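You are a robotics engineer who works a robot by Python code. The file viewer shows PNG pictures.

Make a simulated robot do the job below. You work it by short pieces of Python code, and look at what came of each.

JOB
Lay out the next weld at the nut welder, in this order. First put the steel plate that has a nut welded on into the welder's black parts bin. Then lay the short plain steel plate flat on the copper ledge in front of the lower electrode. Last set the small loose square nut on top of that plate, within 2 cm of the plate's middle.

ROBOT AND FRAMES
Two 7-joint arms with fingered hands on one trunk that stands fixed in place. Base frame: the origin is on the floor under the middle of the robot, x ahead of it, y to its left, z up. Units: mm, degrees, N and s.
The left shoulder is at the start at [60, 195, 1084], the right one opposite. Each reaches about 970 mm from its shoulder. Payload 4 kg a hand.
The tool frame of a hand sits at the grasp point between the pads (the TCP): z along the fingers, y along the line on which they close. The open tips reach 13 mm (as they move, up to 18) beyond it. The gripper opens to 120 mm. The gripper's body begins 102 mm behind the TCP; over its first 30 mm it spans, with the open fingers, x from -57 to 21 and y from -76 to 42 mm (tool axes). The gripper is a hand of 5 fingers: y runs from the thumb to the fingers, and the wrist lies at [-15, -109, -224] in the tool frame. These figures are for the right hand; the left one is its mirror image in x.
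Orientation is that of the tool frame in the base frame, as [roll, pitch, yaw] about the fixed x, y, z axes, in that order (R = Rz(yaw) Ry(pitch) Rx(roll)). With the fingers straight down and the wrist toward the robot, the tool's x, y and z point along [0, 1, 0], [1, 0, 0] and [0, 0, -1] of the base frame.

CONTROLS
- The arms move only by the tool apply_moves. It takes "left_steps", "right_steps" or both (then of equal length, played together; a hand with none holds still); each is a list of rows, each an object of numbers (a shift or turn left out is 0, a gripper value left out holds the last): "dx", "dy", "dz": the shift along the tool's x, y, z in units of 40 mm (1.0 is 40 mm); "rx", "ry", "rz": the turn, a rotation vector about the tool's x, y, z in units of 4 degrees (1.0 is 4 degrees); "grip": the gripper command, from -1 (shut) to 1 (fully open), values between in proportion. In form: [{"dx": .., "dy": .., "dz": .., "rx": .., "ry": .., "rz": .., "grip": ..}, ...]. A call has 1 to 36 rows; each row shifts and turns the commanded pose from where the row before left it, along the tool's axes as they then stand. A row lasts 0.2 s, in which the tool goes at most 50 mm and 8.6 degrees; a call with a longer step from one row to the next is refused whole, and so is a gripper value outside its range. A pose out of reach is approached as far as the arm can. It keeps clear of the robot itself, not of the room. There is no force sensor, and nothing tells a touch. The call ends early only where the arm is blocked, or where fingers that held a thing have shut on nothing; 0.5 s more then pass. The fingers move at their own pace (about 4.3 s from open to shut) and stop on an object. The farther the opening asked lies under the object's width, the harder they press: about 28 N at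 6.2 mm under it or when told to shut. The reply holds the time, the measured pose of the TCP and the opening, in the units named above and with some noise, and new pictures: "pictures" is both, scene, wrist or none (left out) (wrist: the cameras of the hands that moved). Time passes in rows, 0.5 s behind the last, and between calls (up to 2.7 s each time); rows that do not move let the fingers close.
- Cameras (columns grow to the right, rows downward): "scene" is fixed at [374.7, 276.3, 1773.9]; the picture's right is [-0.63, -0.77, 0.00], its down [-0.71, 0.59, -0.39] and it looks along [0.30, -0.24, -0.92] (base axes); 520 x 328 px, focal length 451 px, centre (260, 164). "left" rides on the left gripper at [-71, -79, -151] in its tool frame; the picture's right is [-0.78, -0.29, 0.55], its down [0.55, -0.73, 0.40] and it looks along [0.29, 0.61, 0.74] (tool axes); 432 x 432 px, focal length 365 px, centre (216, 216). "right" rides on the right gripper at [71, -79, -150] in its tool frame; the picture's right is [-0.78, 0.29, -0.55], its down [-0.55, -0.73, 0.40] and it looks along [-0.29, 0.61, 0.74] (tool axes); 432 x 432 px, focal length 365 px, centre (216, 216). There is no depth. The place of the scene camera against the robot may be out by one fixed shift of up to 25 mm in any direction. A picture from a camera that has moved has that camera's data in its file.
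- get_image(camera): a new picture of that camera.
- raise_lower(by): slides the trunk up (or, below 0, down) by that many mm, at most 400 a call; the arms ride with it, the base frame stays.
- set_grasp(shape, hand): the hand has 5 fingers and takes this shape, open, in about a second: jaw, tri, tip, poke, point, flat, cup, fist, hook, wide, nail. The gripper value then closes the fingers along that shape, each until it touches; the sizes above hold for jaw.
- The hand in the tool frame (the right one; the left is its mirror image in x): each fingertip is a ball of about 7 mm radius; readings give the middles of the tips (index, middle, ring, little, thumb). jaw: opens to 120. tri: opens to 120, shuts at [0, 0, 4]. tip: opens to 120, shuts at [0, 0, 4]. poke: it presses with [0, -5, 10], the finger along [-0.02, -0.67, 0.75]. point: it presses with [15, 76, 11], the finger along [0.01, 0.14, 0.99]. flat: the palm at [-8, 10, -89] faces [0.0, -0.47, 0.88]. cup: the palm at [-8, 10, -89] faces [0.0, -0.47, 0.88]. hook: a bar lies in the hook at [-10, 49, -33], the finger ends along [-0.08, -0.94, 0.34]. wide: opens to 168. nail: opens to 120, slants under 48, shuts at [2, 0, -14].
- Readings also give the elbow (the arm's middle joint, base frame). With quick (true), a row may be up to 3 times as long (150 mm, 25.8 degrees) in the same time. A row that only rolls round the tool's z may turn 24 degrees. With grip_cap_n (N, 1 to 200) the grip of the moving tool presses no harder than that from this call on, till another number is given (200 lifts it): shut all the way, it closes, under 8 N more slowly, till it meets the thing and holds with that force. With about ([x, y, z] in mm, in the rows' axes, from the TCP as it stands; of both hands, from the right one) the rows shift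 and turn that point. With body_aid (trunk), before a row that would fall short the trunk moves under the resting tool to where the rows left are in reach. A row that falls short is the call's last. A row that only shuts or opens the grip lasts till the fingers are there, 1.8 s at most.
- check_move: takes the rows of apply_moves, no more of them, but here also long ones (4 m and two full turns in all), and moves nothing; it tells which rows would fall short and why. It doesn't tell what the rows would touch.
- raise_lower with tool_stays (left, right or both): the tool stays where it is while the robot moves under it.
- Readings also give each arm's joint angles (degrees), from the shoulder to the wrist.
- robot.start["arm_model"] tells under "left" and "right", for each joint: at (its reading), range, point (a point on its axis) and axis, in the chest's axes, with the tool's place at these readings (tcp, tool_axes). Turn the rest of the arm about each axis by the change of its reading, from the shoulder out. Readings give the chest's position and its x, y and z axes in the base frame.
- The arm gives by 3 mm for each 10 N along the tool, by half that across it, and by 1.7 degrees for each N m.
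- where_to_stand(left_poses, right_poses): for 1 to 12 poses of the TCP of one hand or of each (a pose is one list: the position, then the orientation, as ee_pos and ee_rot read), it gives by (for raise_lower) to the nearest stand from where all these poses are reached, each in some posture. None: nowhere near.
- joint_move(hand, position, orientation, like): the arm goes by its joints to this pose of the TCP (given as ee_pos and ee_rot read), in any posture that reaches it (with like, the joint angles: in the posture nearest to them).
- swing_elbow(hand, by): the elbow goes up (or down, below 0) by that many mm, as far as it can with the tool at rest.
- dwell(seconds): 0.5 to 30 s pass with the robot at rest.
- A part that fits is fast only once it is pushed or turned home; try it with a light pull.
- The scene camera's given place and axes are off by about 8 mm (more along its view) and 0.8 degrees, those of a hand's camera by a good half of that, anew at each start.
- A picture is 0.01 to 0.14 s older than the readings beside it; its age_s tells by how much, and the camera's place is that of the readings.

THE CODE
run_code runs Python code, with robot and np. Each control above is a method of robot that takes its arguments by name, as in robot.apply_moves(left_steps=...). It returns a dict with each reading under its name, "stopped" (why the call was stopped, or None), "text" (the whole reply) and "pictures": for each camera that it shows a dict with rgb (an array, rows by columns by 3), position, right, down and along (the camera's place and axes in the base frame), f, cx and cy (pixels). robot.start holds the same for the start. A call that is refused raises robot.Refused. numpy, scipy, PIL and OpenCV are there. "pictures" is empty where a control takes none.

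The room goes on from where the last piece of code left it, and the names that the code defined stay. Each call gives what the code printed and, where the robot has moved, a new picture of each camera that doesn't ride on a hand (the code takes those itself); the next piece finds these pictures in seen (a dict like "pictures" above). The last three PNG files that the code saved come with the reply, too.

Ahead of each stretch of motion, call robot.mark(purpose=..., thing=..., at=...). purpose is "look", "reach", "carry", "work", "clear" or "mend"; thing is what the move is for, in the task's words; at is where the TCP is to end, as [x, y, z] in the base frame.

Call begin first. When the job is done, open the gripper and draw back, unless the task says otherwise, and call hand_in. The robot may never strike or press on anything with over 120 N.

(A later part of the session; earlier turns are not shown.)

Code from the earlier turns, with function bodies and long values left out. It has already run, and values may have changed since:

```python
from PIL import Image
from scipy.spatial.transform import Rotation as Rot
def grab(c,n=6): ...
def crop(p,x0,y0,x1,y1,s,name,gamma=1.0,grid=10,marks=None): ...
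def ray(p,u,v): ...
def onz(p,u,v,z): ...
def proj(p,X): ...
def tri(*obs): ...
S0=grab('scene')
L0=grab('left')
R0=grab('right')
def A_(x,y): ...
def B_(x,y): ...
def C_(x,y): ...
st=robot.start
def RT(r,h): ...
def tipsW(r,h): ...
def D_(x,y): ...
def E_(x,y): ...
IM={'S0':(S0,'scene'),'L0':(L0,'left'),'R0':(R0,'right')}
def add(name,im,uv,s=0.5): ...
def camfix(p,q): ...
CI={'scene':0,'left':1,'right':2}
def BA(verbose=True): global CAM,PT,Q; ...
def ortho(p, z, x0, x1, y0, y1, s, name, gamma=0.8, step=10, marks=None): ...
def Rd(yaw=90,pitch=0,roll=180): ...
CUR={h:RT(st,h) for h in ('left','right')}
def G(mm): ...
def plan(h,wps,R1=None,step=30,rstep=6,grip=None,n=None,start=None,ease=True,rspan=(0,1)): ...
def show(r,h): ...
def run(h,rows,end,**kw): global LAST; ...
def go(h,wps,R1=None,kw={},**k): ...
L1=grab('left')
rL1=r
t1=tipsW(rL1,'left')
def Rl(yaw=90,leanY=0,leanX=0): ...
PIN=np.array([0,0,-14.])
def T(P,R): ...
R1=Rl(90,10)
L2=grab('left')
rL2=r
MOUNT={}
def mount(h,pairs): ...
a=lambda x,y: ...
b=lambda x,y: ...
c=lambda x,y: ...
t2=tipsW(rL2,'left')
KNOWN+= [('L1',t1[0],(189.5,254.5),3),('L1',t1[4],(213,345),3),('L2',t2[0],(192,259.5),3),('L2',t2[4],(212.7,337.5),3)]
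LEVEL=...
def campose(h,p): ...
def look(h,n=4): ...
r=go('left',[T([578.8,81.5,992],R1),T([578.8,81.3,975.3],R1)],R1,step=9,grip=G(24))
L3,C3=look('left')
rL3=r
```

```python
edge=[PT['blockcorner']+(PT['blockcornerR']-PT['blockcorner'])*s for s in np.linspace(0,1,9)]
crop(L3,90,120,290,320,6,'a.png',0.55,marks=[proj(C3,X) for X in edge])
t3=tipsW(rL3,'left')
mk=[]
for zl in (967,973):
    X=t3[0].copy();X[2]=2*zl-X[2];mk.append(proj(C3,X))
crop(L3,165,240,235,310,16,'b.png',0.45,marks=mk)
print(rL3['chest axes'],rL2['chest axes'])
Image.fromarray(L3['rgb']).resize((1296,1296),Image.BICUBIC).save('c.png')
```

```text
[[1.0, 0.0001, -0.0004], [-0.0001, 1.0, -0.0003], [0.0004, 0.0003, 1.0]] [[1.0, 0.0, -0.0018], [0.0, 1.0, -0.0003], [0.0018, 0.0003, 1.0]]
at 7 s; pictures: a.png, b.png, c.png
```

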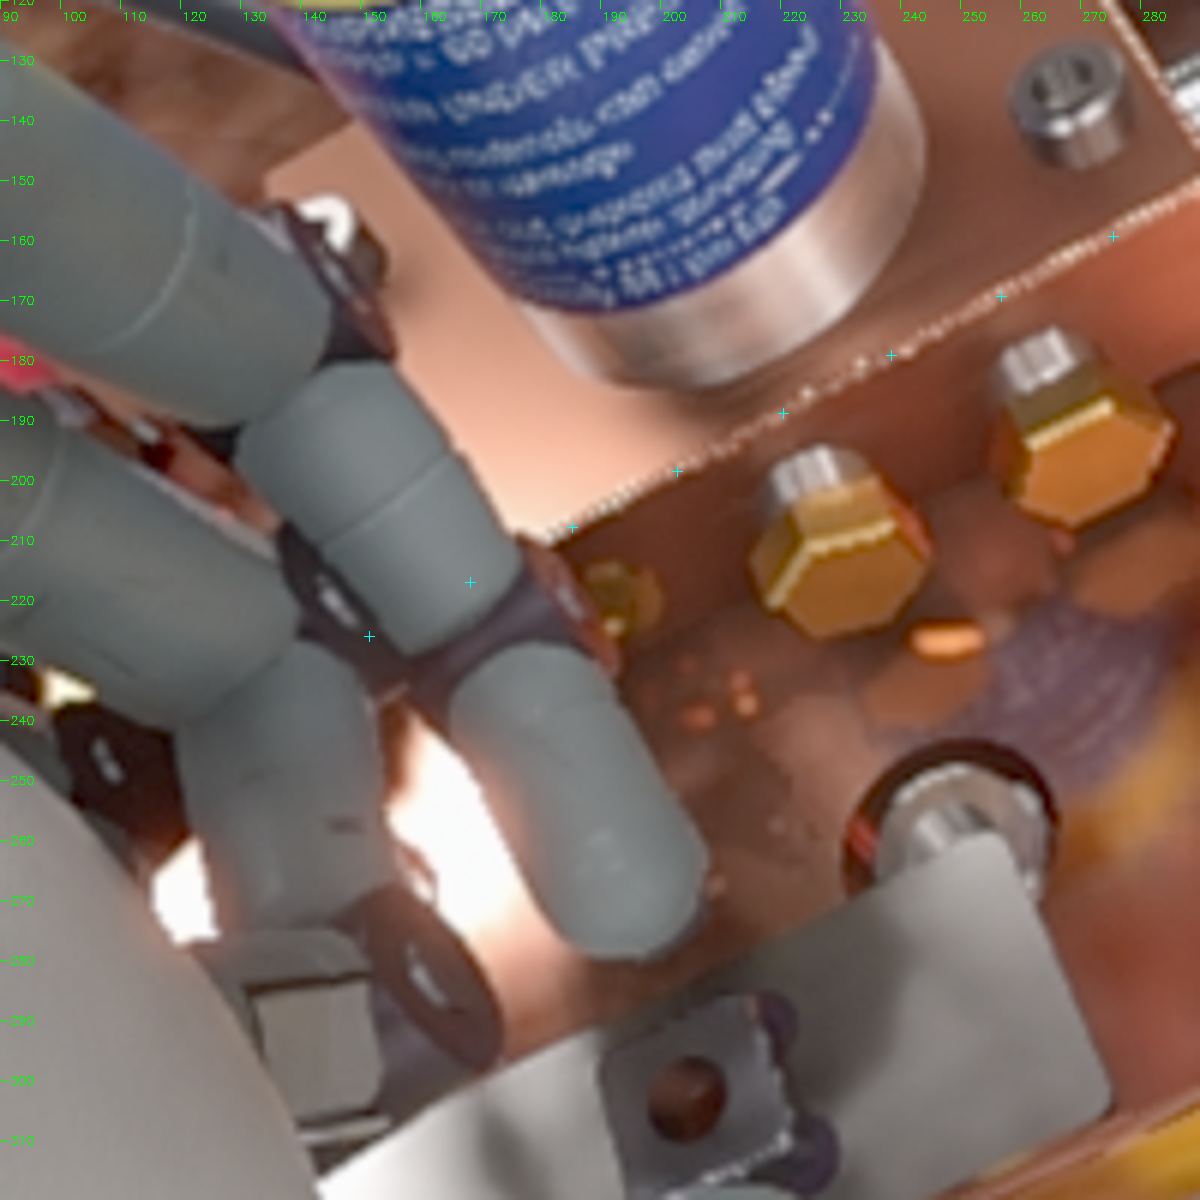

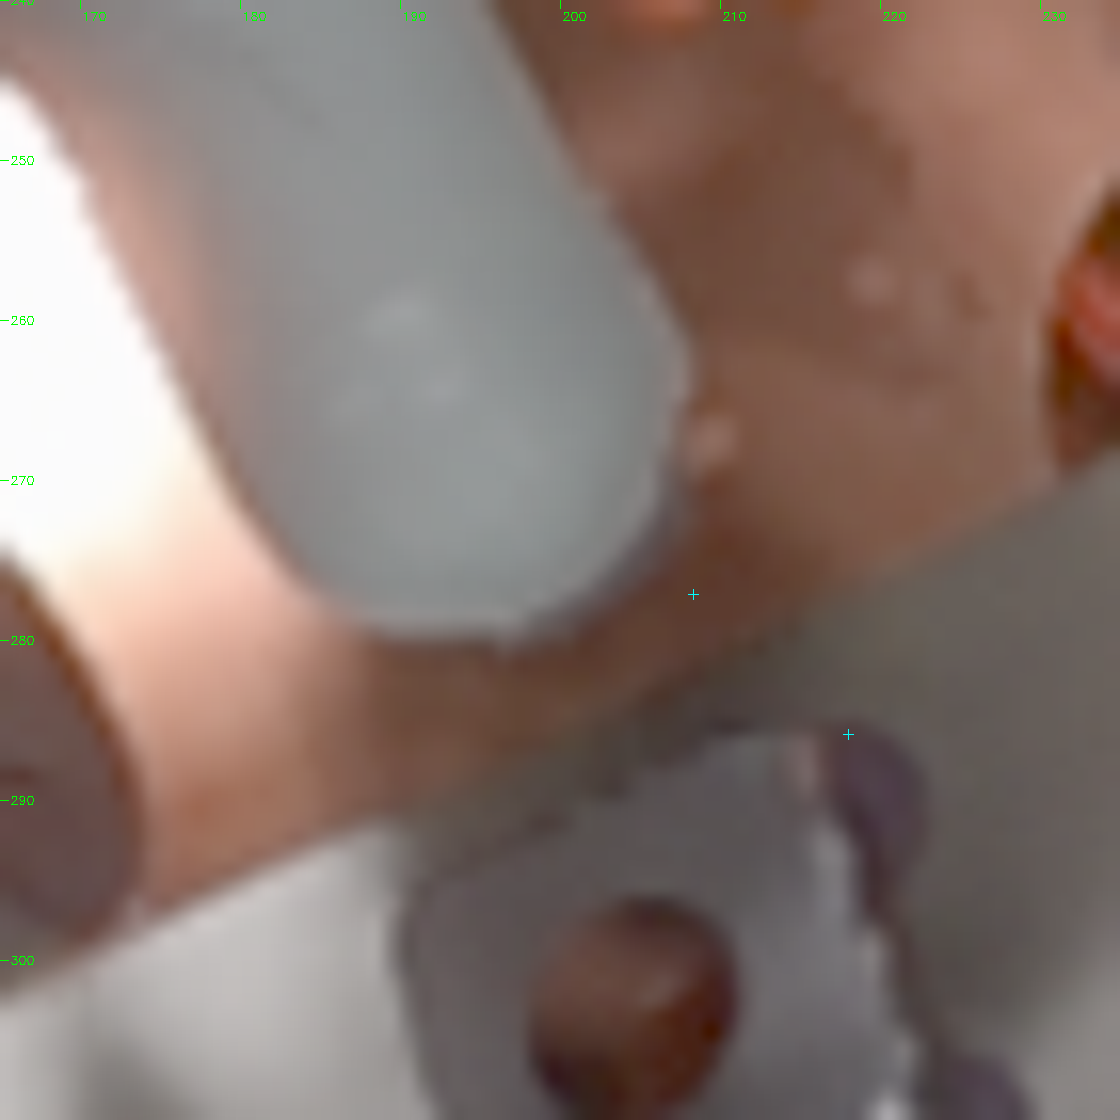

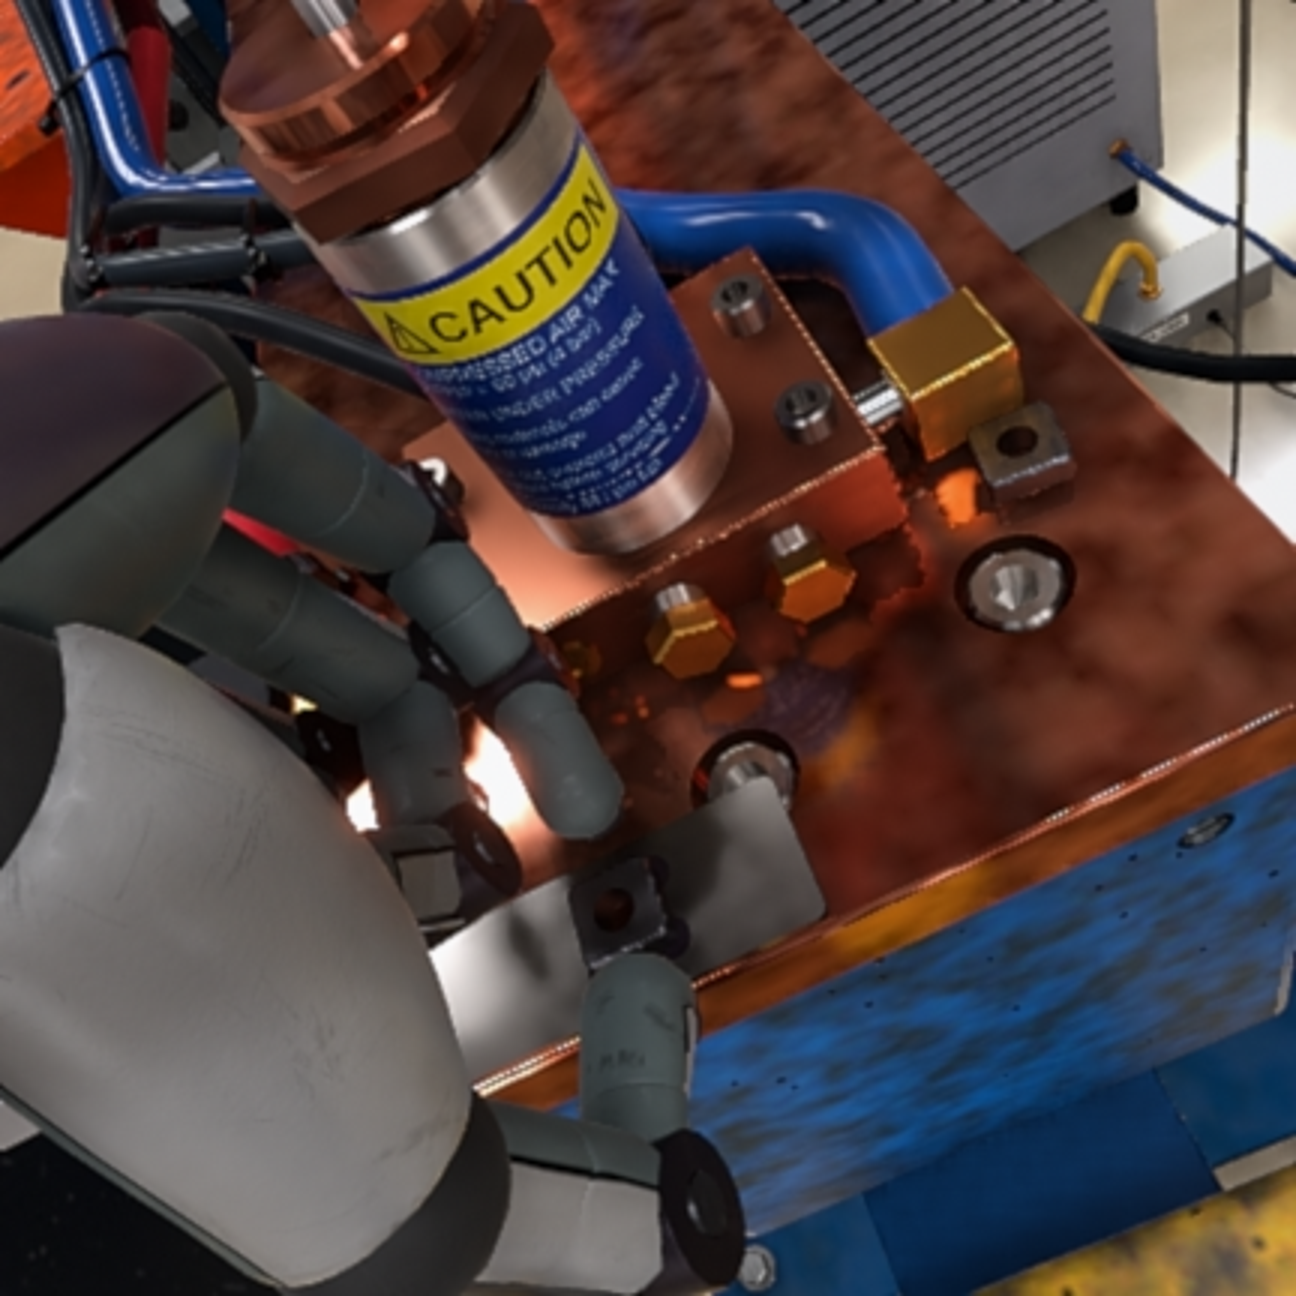

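```python
r=run('left',[{'grip':-1}],CUR['left'],grip_cap_n=10)
L4,C4=look('left');rL4=r
crop(L4,130,180,310,400,6,'a.png',0.6,marks=[proj(C4,PT['wnut'])]+[proj(C4,X) for X in tipsW(r,'left')[[0,4]]])
print(tipsW(r,'left').round(1))
```

```text
t 9.0 stopped None
  ee_pos [579.9, 77.6, 962.3]
  ee_rot [179.7, 10.1, 90.0]
  opening 8.2
  fingertips [[-2.3, 10.1, -13.8], [8.4, -6.9, -65.1], [23.7, -8.8, -73.9], [37.1, -8.3, -79.3], [-1.2, -13.9, -14.3]]
  joint angles [25.8, 25.4, 41.7, 129.8, -106.1, 30.2, 102.0]
  elbow [229.7, 352.3, 1352.7]
  chest [0.7, 0.2, 1083.9] cmd [580.9  77.  966.2]
cam-derived TCP [581.2  77.  962.9] pinch [581.1  79.4 976.7] cmd pinch [580.9  79.4 980. ]
[[ 589.9   77.8  976.3]
 [ 572.7   97.3 1024.9]
 [ 570.7  113.9 1030.9]
 [ 571.2  128.  1033.8]
 [ 565.9   78.9  976.5]]
at 9 s; pictures: scene, a.png
```

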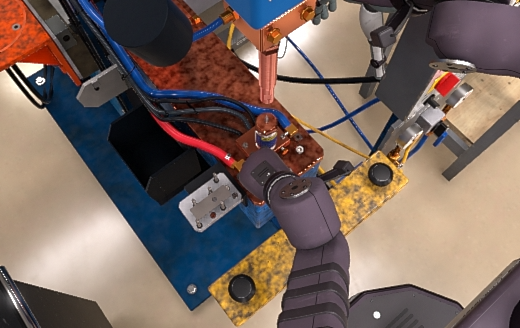

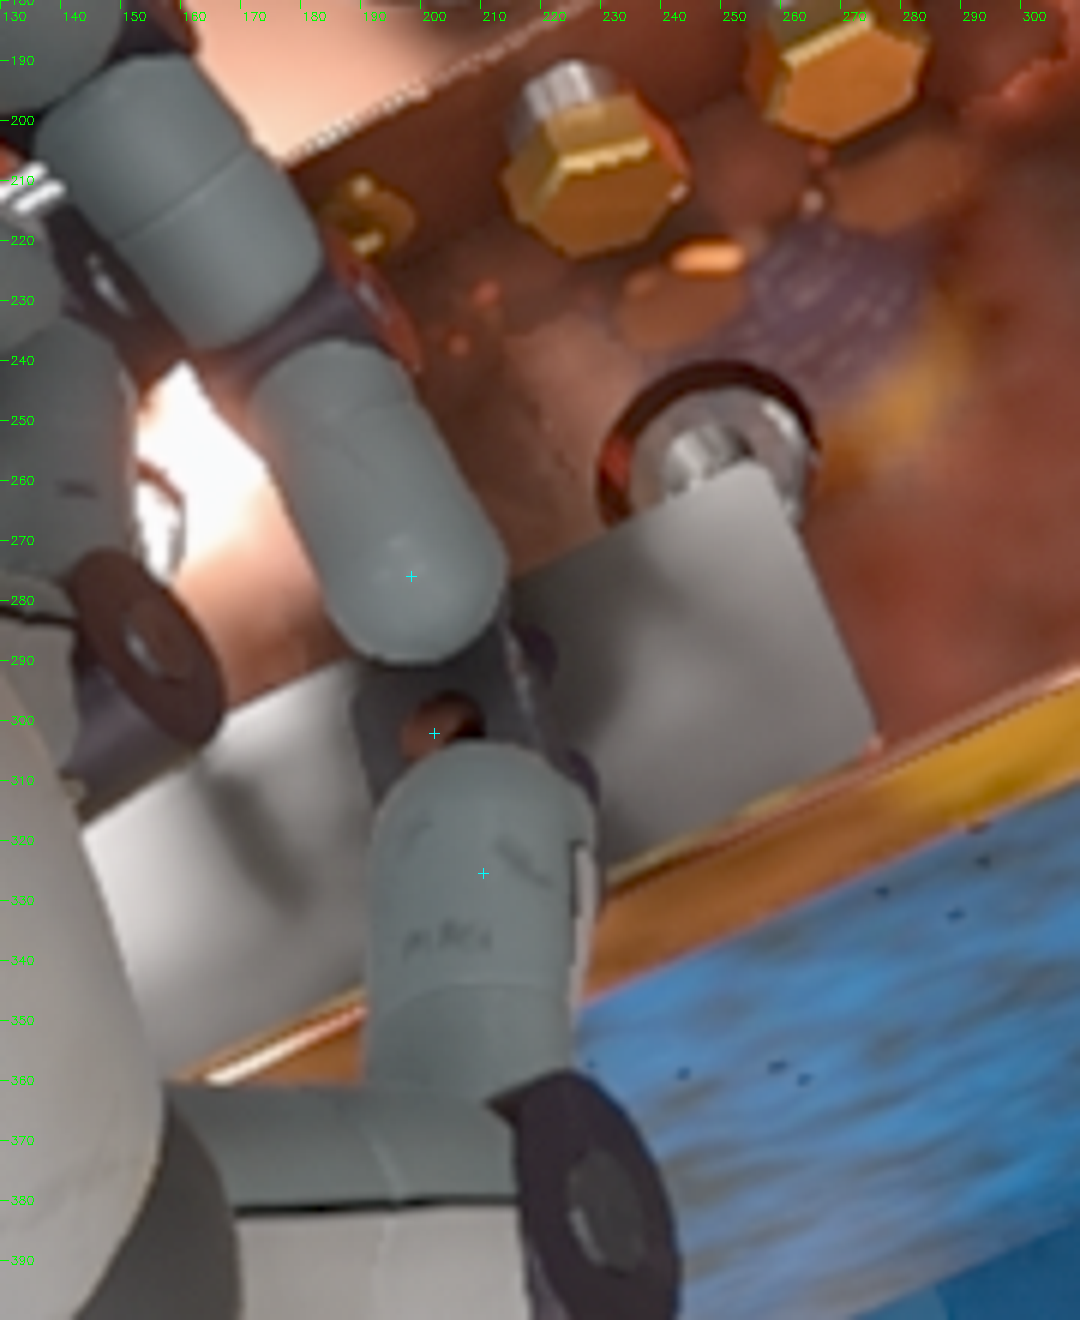

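```python
robot.mark(purpose='carry',thing='steel plate with the nut welded on',at=[812,222,850])
P=CUR['left'][1]
r=go('left',[P+[-1,0,8],P+[-3,0,30]],R1,step=8,grip=-1)
L5,C5=look('left');rL5=r
crop(L5,100,150,340,420,5,'a.png',0.6,marks=[proj(C5,X) for X in tipsW(r,'left')[[0,4]]])
```

```text
t 10.4 stopped None
  ee_pos [576.2, 77.2, 990.0]
  ee_rot [179.8, 10.1, 90.0]
  opening 7.8
  fingertips [[-2.3, 10.1, -13.8], [7.6, -4.9, -70.3], [24.0, -6.6, -77.9], [37.7, -7.7, -84.0], [-1.2, -13.9, -14.3]]
  joint angles [24.7, 21.5, 43.2, 129.4, -96.7, 29.6, 95.8]
  elbow [211.3, 341.5, 1367.5]
  chest [2.5, 0.6, 1084.3] cmd [578.2  77.  992.9]
cam-derived TCP [578.   78.7 989.9] pinch [ 577.9   81.1 1003.7] cmd pinch [ 578.2   79.4 1006.7]
at 10 s; pictures: scene, a.png
```

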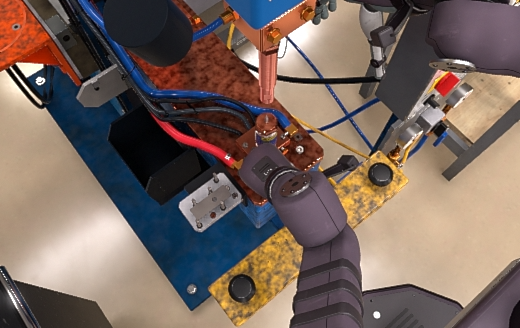

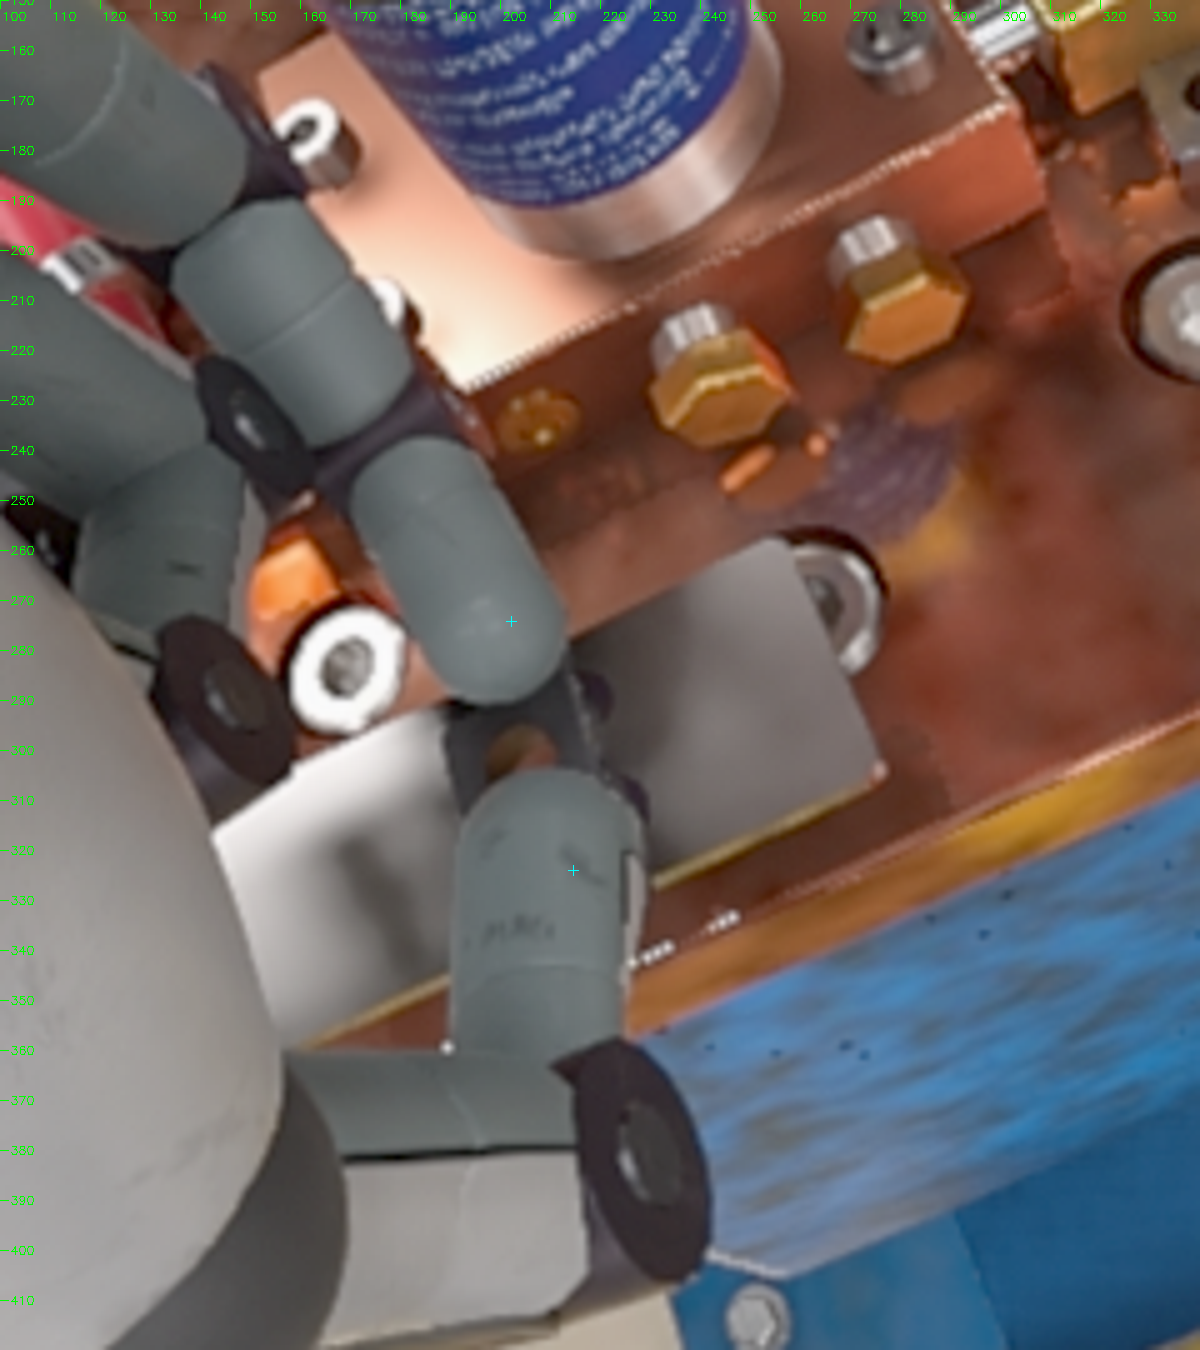

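```python
R2=Rl(90,8,6)
rows,end=plan('left',[[577,98,1035],[605,175,1062],[680,210,1062],[745,214,1042]],R2,step=28,grip=-1,rspan=(0.4,1))
print(robot.check_move(left_steps=rows)['text'],len(rows))
r=run('left',rows,end)
L6,C6=look('left',10);rL6=r
crop(L6,0,0,432,432,3,'a.png',0.45,grid=20,marks=[proj(C6,PT[k]) for k in PT if k.startswith('bin')])
```

```text
every row is in reach
left fingertips at the last pose, as now bent (base frame): [[755.0, 212.0, 1055.0], [746.0, 230.0, 1111.0], [746.0, 247.0, 1117.0], [745.0, 262.0, 1121.0], [732.0, 213.0, 1058.0]] 13
t 13.6 stopped None
  ee_pos [745.2, 212.2, 1042.5]
  ee_rot [-173.9, 7.9, 90.3]
  opening 7.8
  fingertips [[-2.3, 10.1, -13.8], [7.6, -4.9, -70.3], [24.0, -6.6, -77.9], [37.7, -7.7, -84.0], [-1.2, -13.9, -14.3]]
  joint angles [25.1, 42.3, 49.1, 79.4, -61.9, 52.1, 37.3]
  elbow [304.1, 356.1, 1284.5]
  chest [2.7, 0.2, 1084.6] cmd [ 745.  214. 1042.]
cam-derived TCP [ 744.9  213.1 1042.2] pinch [ 746.4  215.  1055.9] cmd pinch [ 746.5  215.9 1055.8]
at 14 s; pictures: scene, a.png
```

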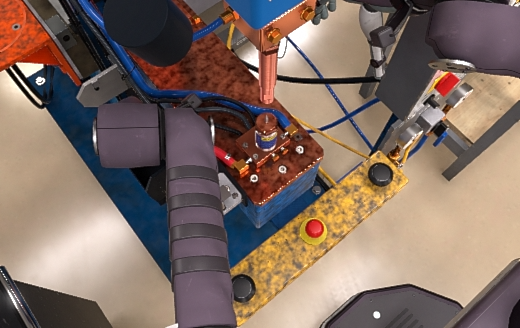

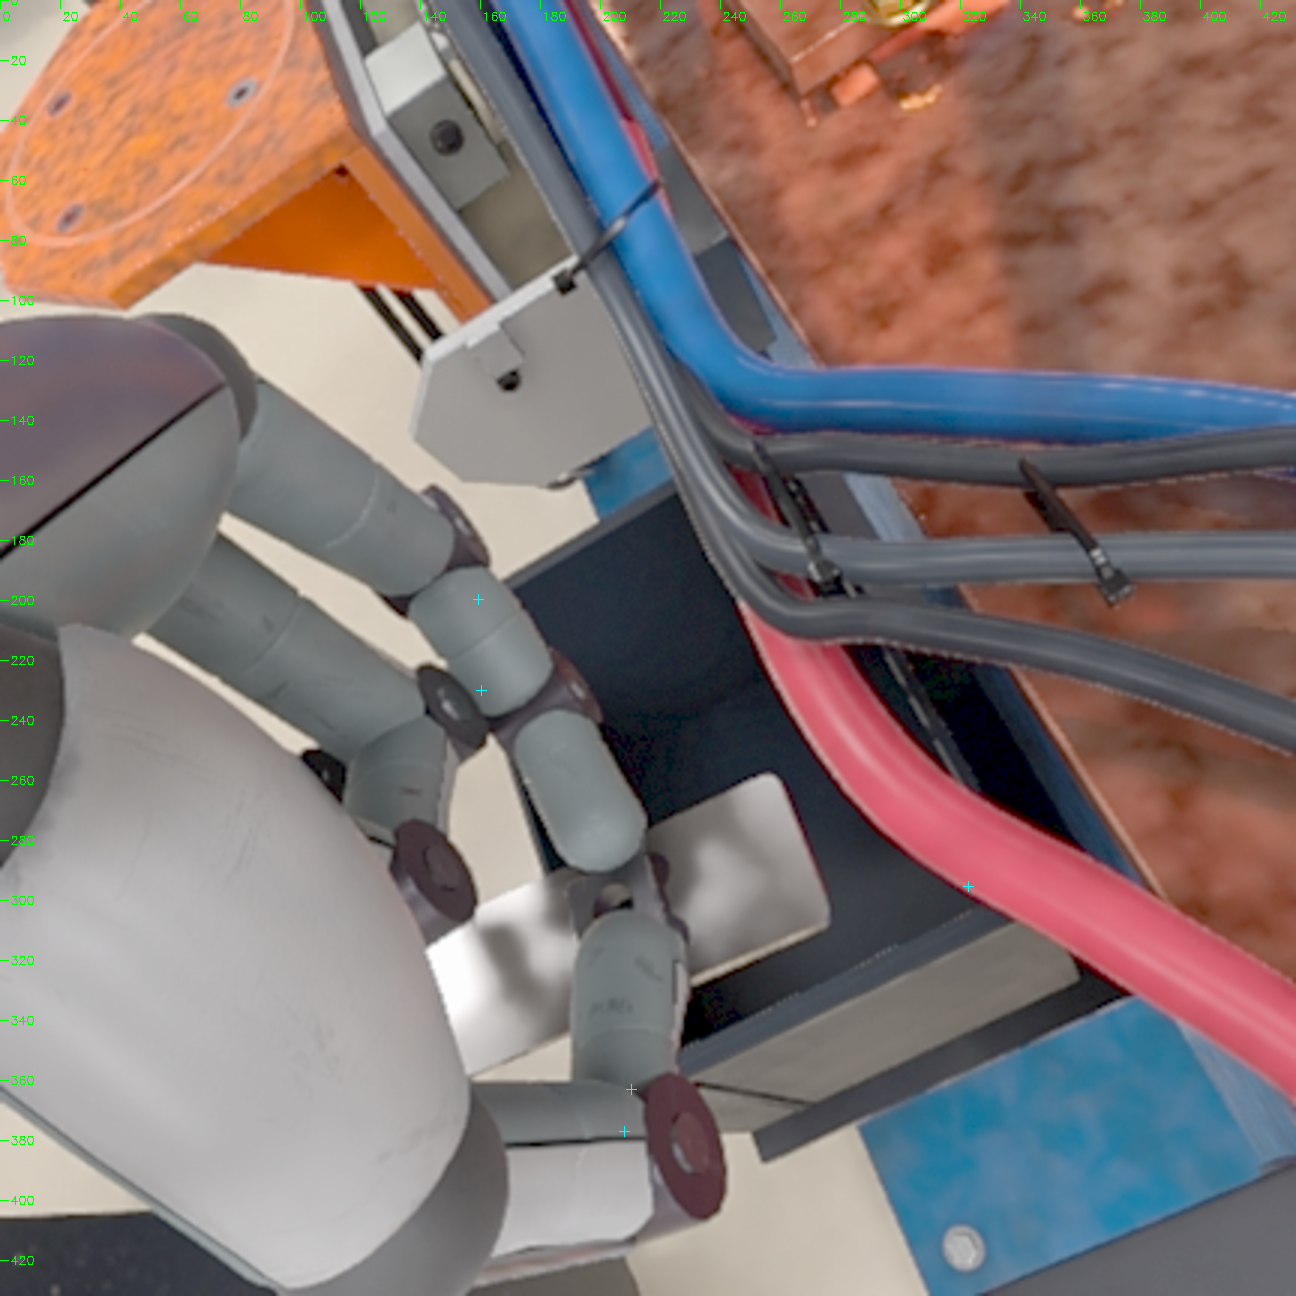

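```python
f=lambda x,y:(x/3,y/3)
for nm,s,l in (('tie1',D_(617,360),f(825,575)),('tie2',D_(268,62),f(567,281)),('tie3',D_(857,342),f(1117,587)),('brk',D_(54,151),f(510,380)),('binbotL',D_(570,1085),f(762,1162)),('nearwall botR',D_(890,800),f(1078,978))):
    X,e=tri((CAM['S0'],*s),(C6,*l));print(nm,X.round(1),np.round(e,1))
for nm,l in (('far rim out',f(505,582)),('far rim out',f(668,485)),('far rim in',f(675,497)),('near rim in',f(690,1046)),('near rim in',f(975,908)),('near rim out',f(700,1075)),('near rim out',f(1020,925)),('right rim',f(890,660)),('right rim',f(965,785))):
    print(nm,onz(C6,*l,958).round(1))
def onx(p,u,v,x):
    o,d=ray(p,u,v);return o+d*(x-o[0])/d[0]
print('floor line',onx(C6,*f(660,705),880).round(),onx(CAM['S0'],*D_(500,512),880).round())
# red hose centre line
hs=[D_(485,355),D_(560,430),D_(640,495),D_(740,555),D_(860,590),D_(980,635),D_(1100,705)]
hl=np.array([f(770,620),f(810,685),f(860,760),f(930,825),f(1030,880),f(1150,950),f(1290,1040)])
hl=np.array([np.interp(np.linspace(0,6,120),range(7),hl[:,i]) for i in (0,1)]).T
for s in hs:
    b=min((tri((CAM['S0'],*s),(C6,*l)) for l in hl),key=lambda t:sum(t[1]));print('hose',b[0].round(),np.round(b[1],1))
crop(L6,150,140,380,400,5,'a.png',0.3,grid=20)
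S6=grab('scene');crop(S6,80,70,260,230,7,'b.png',0.55,marks=[proj(CAM['S0'],C6['position'])])
crop(S0,340,0,460,90,10,'c.png',0.55,marks=[proj(CAM['S0'],CAM['R0']['position'])])
```

```text
tie1 [ 805.5  165.5 1002.8] [0.1 0.1]
tie2 [ 927.4  186.1 1002.2] [1.2 1.2]
tie3 [ 769.3  121.  1010.4] [0.9 0.9]
brk [1006.6  234.1  911.5] [0.3 0.3]
binbotL [729.3 273.8 832. ] [0.9 0.9]
nearwall botR [738.5 159.6 838.7] [0.6 0.6]
far rim out [884.1 247.3 958. ]
far rim out [884.1 191.8 958. ]
far rim in [879.1 191.5 958. ]
near rim in [742.7 242.6 958. ]
near rim in [742.5 172.6 958. ]
near rim out [736.1 242.7 958. ]
near rim out [735.4 166.1 958. ]
right rim [803.  162.3 958. ]
right rim [767.3 161.6 958. ]
floor line [880. 242. 857.] [880. 193. 837.]
hose [840. 184. 959.] [10.2 10.2]
hose [817. 182. 969.] [0.1 0.1]
hose [783. 179. 983.] [0. 0.]
hose [751. 171. 990.] [0. 0.]
hose [725. 154. 993.] [0.1 0.1]
hose [698. 139. 992.] [0.1 0.1]
hose [697. 121. 916.] [7.9 7.9]
at 14 s; pictures: a.png, b.png, c.png
```

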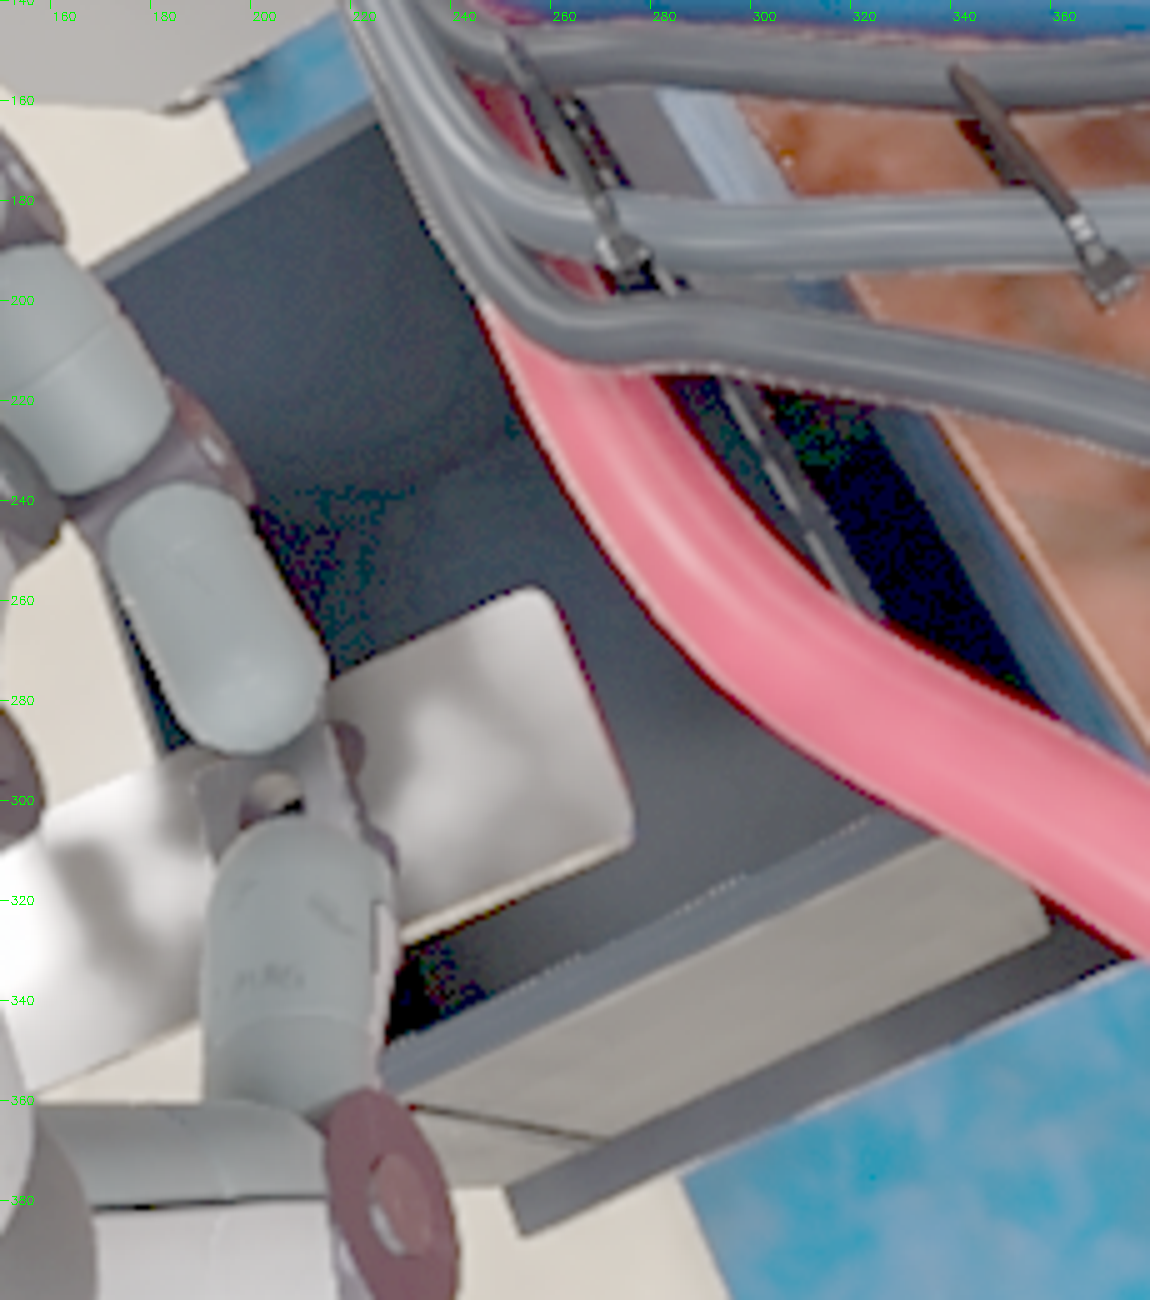

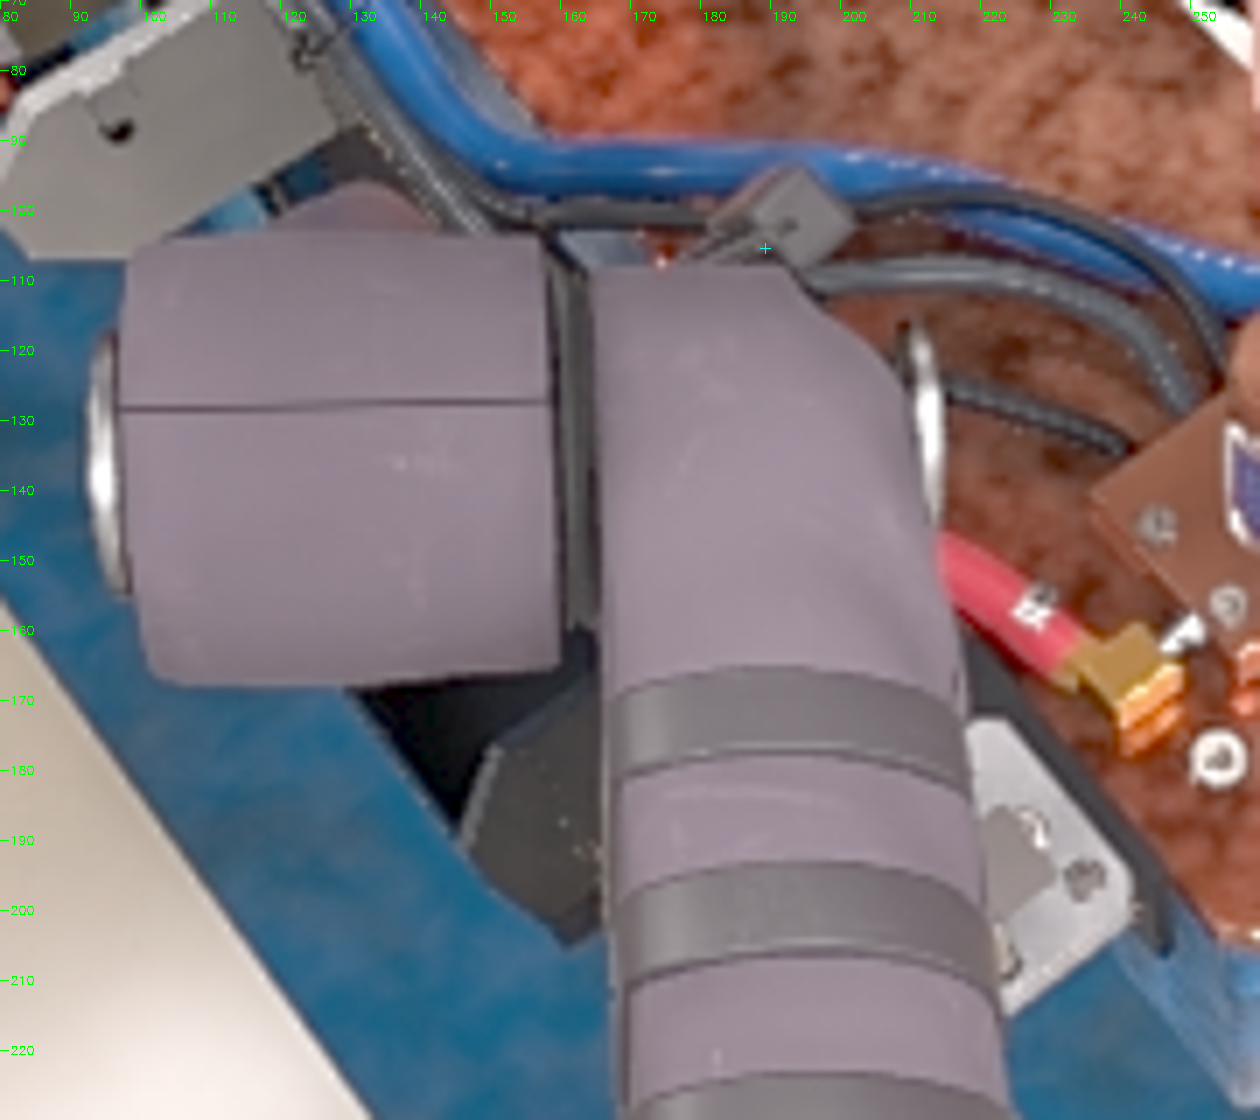

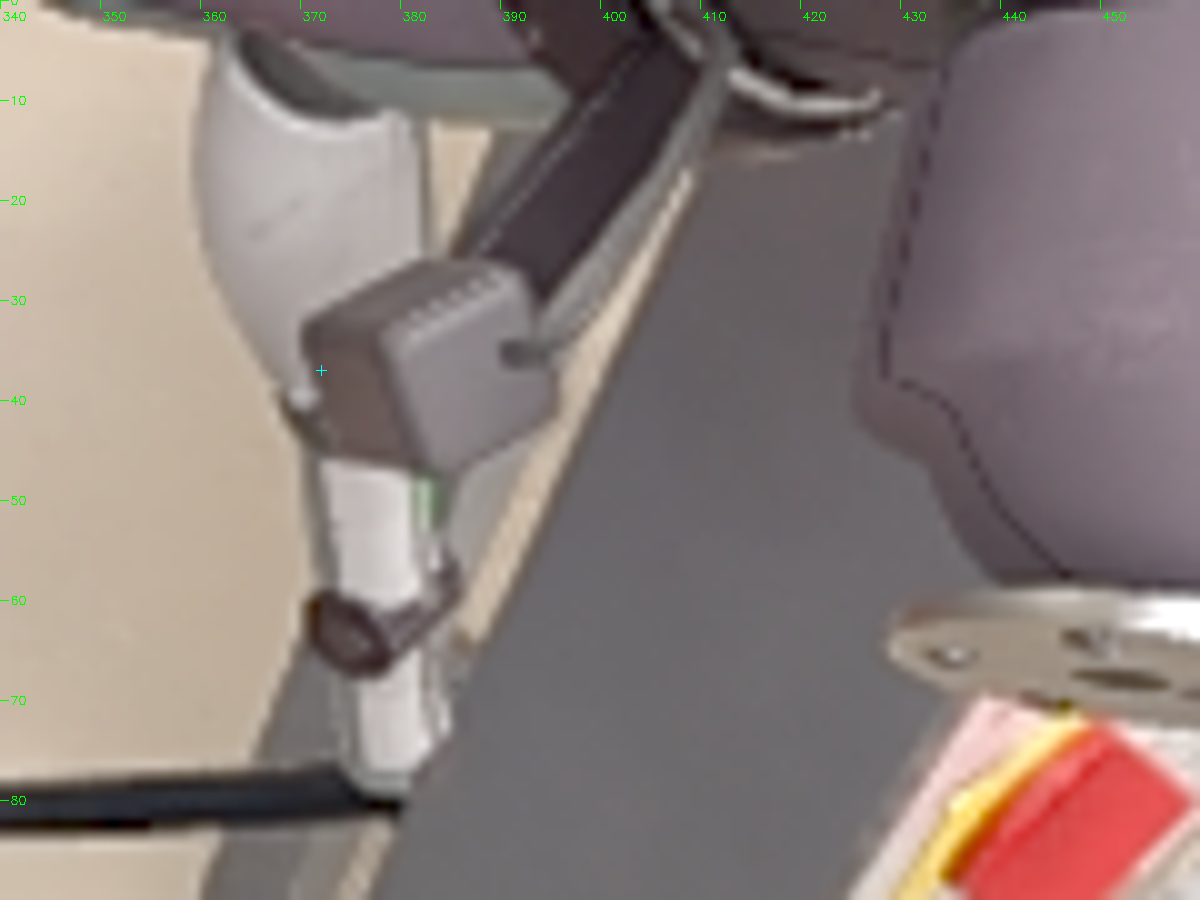

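```python
R3=Rl(90,9,11)
robot.mark(purpose='carry',thing='steel plate with the nut welded on',at=T([802,209,860],R3).round().tolist())
rows,end=plan('left',[T(p,R3) for p in ([790,231,1038],[802,232,995],[802,224,930],[802,209,860])],R3,step=20,grip=-1,rspan=(0,0.4))
print(robot.check_move(left_steps=rows)['text'],len(rows))
r=run('left',rows,end)
L7,C7=look('left',10);rL7=r
crop(L7,0,0,432,432,3,'a.png',0.45,grid=20)
```

```text
every row is in reach
left fingertips at the last pose, as now bent (base frame): [[812.0, 206.0, 858.0], [807.0, 225.0, 914.0], [808.0, 242.0, 920.0], [808.0, 257.0, 924.0], [788.0, 207.0, 863.0]] 15
t 17.2 stopped None
  ee_pos [799.5, 205.4, 845.7]
  ee_rot [-169.2, 9.0, 90.9]
  opening 6.0
  fingertips [[-2.5, 8.4, -13.1], [7.6, -4.9, -70.3], [24.0, -6.6, -77.9], [37.7, -7.7, -84.0], [-0.2, -14.9, -12.6]]
  joint angles [21.2, 65.6, 41.6, 63.7, -68.8, 45.6, 34.0]
  elbow [376.8, 327.1, 1162.4]
  chest [3.0, 0.1, 1084.3] cmd [799.3 206.8 846.4]
cam-derived TCP [801.2 204.9 846. ] pinch [803.8 207.1 859.6] cmd pinch [802. 209. 860.]
at 17 s; pictures: scene, a.png
```

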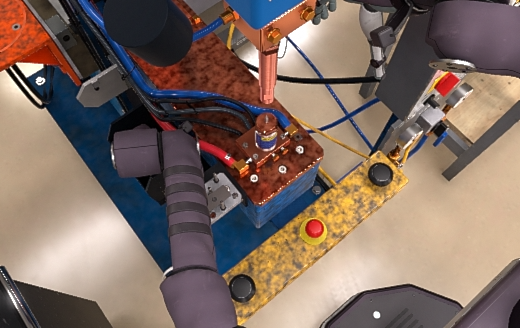

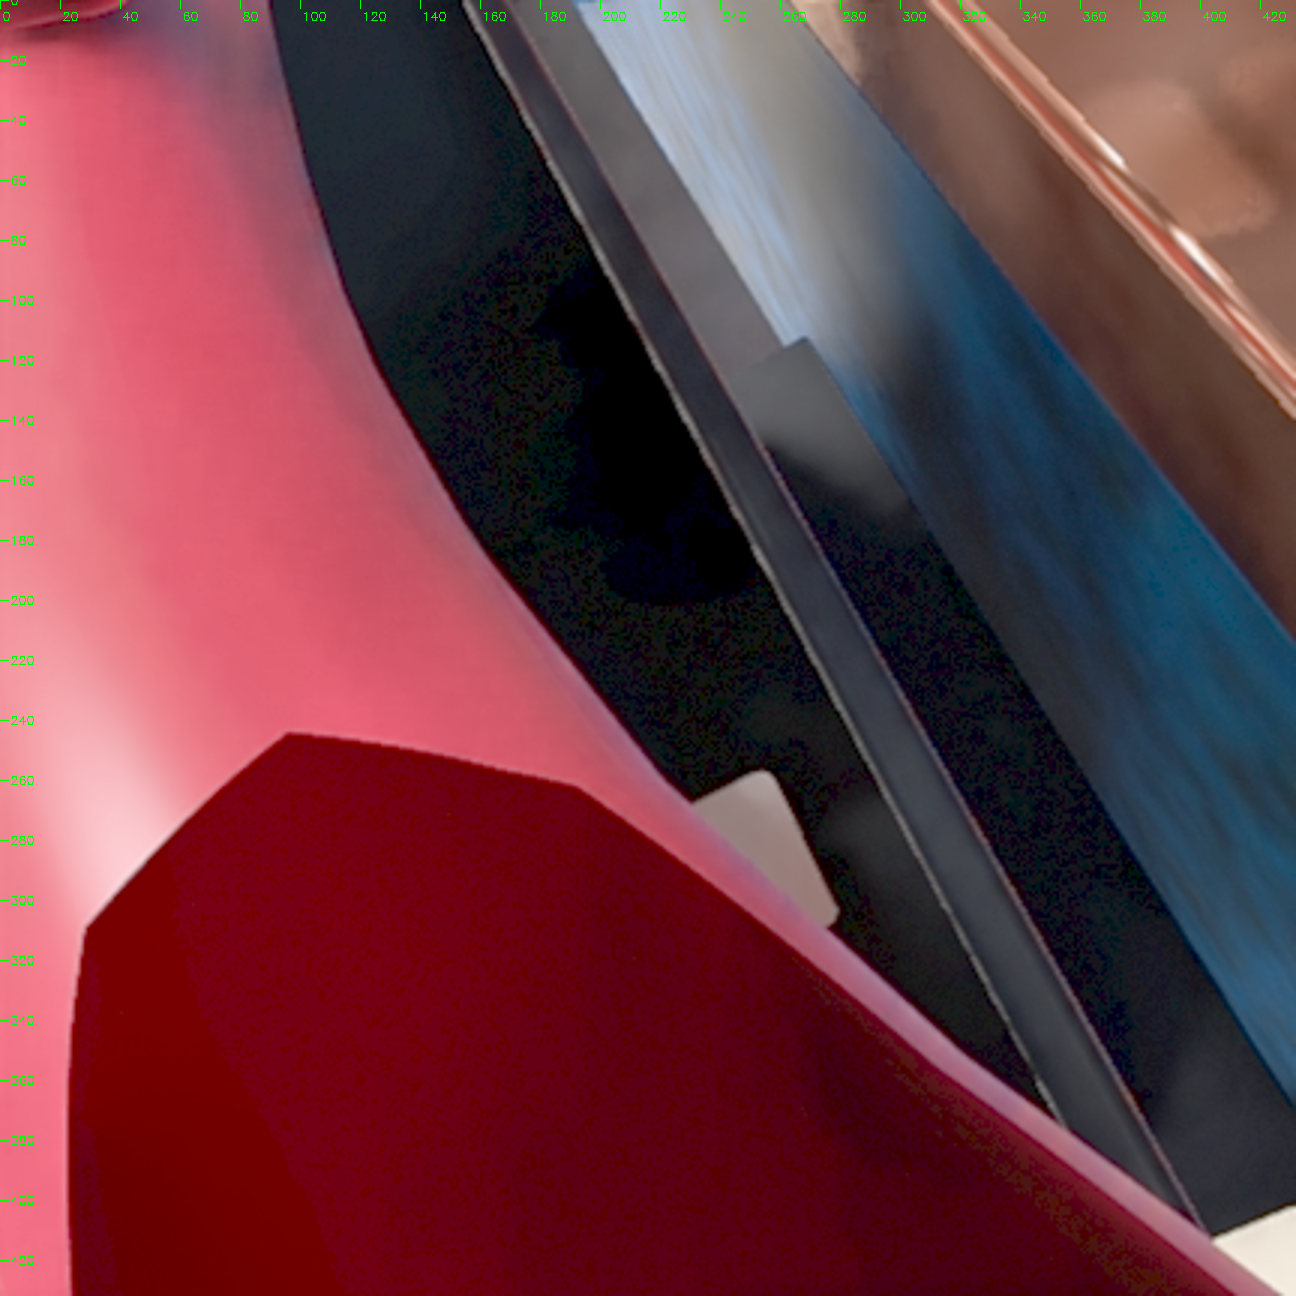

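```python
robot.mark(purpose='clear',thing='steel plate with the nut welded on',at=T([785,230,1045],R3).round().tolist())
r=run('left',[{'grip':G(20)}],CUR['left'])
L8,C8=look('left',6)
crop(L8,150,180,350,380,5,'a.png',0.45,grid=20)
R4=Rl(0,0,-20)
rows1,e1=plan('left',[T(p,R3) for p in ([803,223,930],[803,231,995],[790,231,1040])],R3,step=26,grip=G(20),ease=False)
rows2,e2=plan('left',[[740,225,1068],[670,212,1072],[613,205,1050]],R4,step=26,rstep=7.5,grip=G(86),start=e1)
print(len(rows1),len(rows2),robot.check_move(left_steps=rows1+rows2)['text'])
rows3,e3=plan('left',[[613,205,1012],[590,150,1050],[584,52,1000],[584,52,978]],R4,n=10,start=e2)
print(robot.check_move(left_steps=rows1+rows2+rows3)['text'])
```

```text
t 18.5 stopped None
  ee_pos [799.5, 205.7, 845.8]
  ee_rot [-169.2, 9.0, 90.9]
  opening 20.3
  fingertips [[-0.6, 17.8, -13.2], [8.2, -7.1, -57.2], [23.8, -10.0, -65.6], [37.3, -10.6, -74.0], [-1.1, -17.8, -12.9]]
  joint angles [21.3, 65.6, 41.6, 63.7, -68.8, 45.6, 34.0]
  elbow [376.8, 327.1, 1162.4]
  chest [3.0, 0.1, 1084.3] cmd [801.2 204.9 846. ]
cam-derived TCP [801.3 205.3 846.2] pinch [803.9 207.4 859.7] cmd pinch [803.9 207.1 859.6]
8 16 every row is in reach
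left fingertips at the last pose, as now bent (base frame): [[605.0, 189.0, 1062.0], [598.0, 213.0, 1106.0], [610.0, 216.0, 1120.0], [620.0, 217.0, 1132.0], [605.0, 224.0, 1063.0]]
every row is in reach
left fingertips at the last pose, as now bent (base frame): [[576.0, 36.0, 989.0], [569.0, 60.0, 1034.0], [581.0, 63.0, 1048.0], [591.0, 64.0, 1060.0], [576.0, 71.0, 990.0]]
at 19 s; pictures: scene, a.png
```

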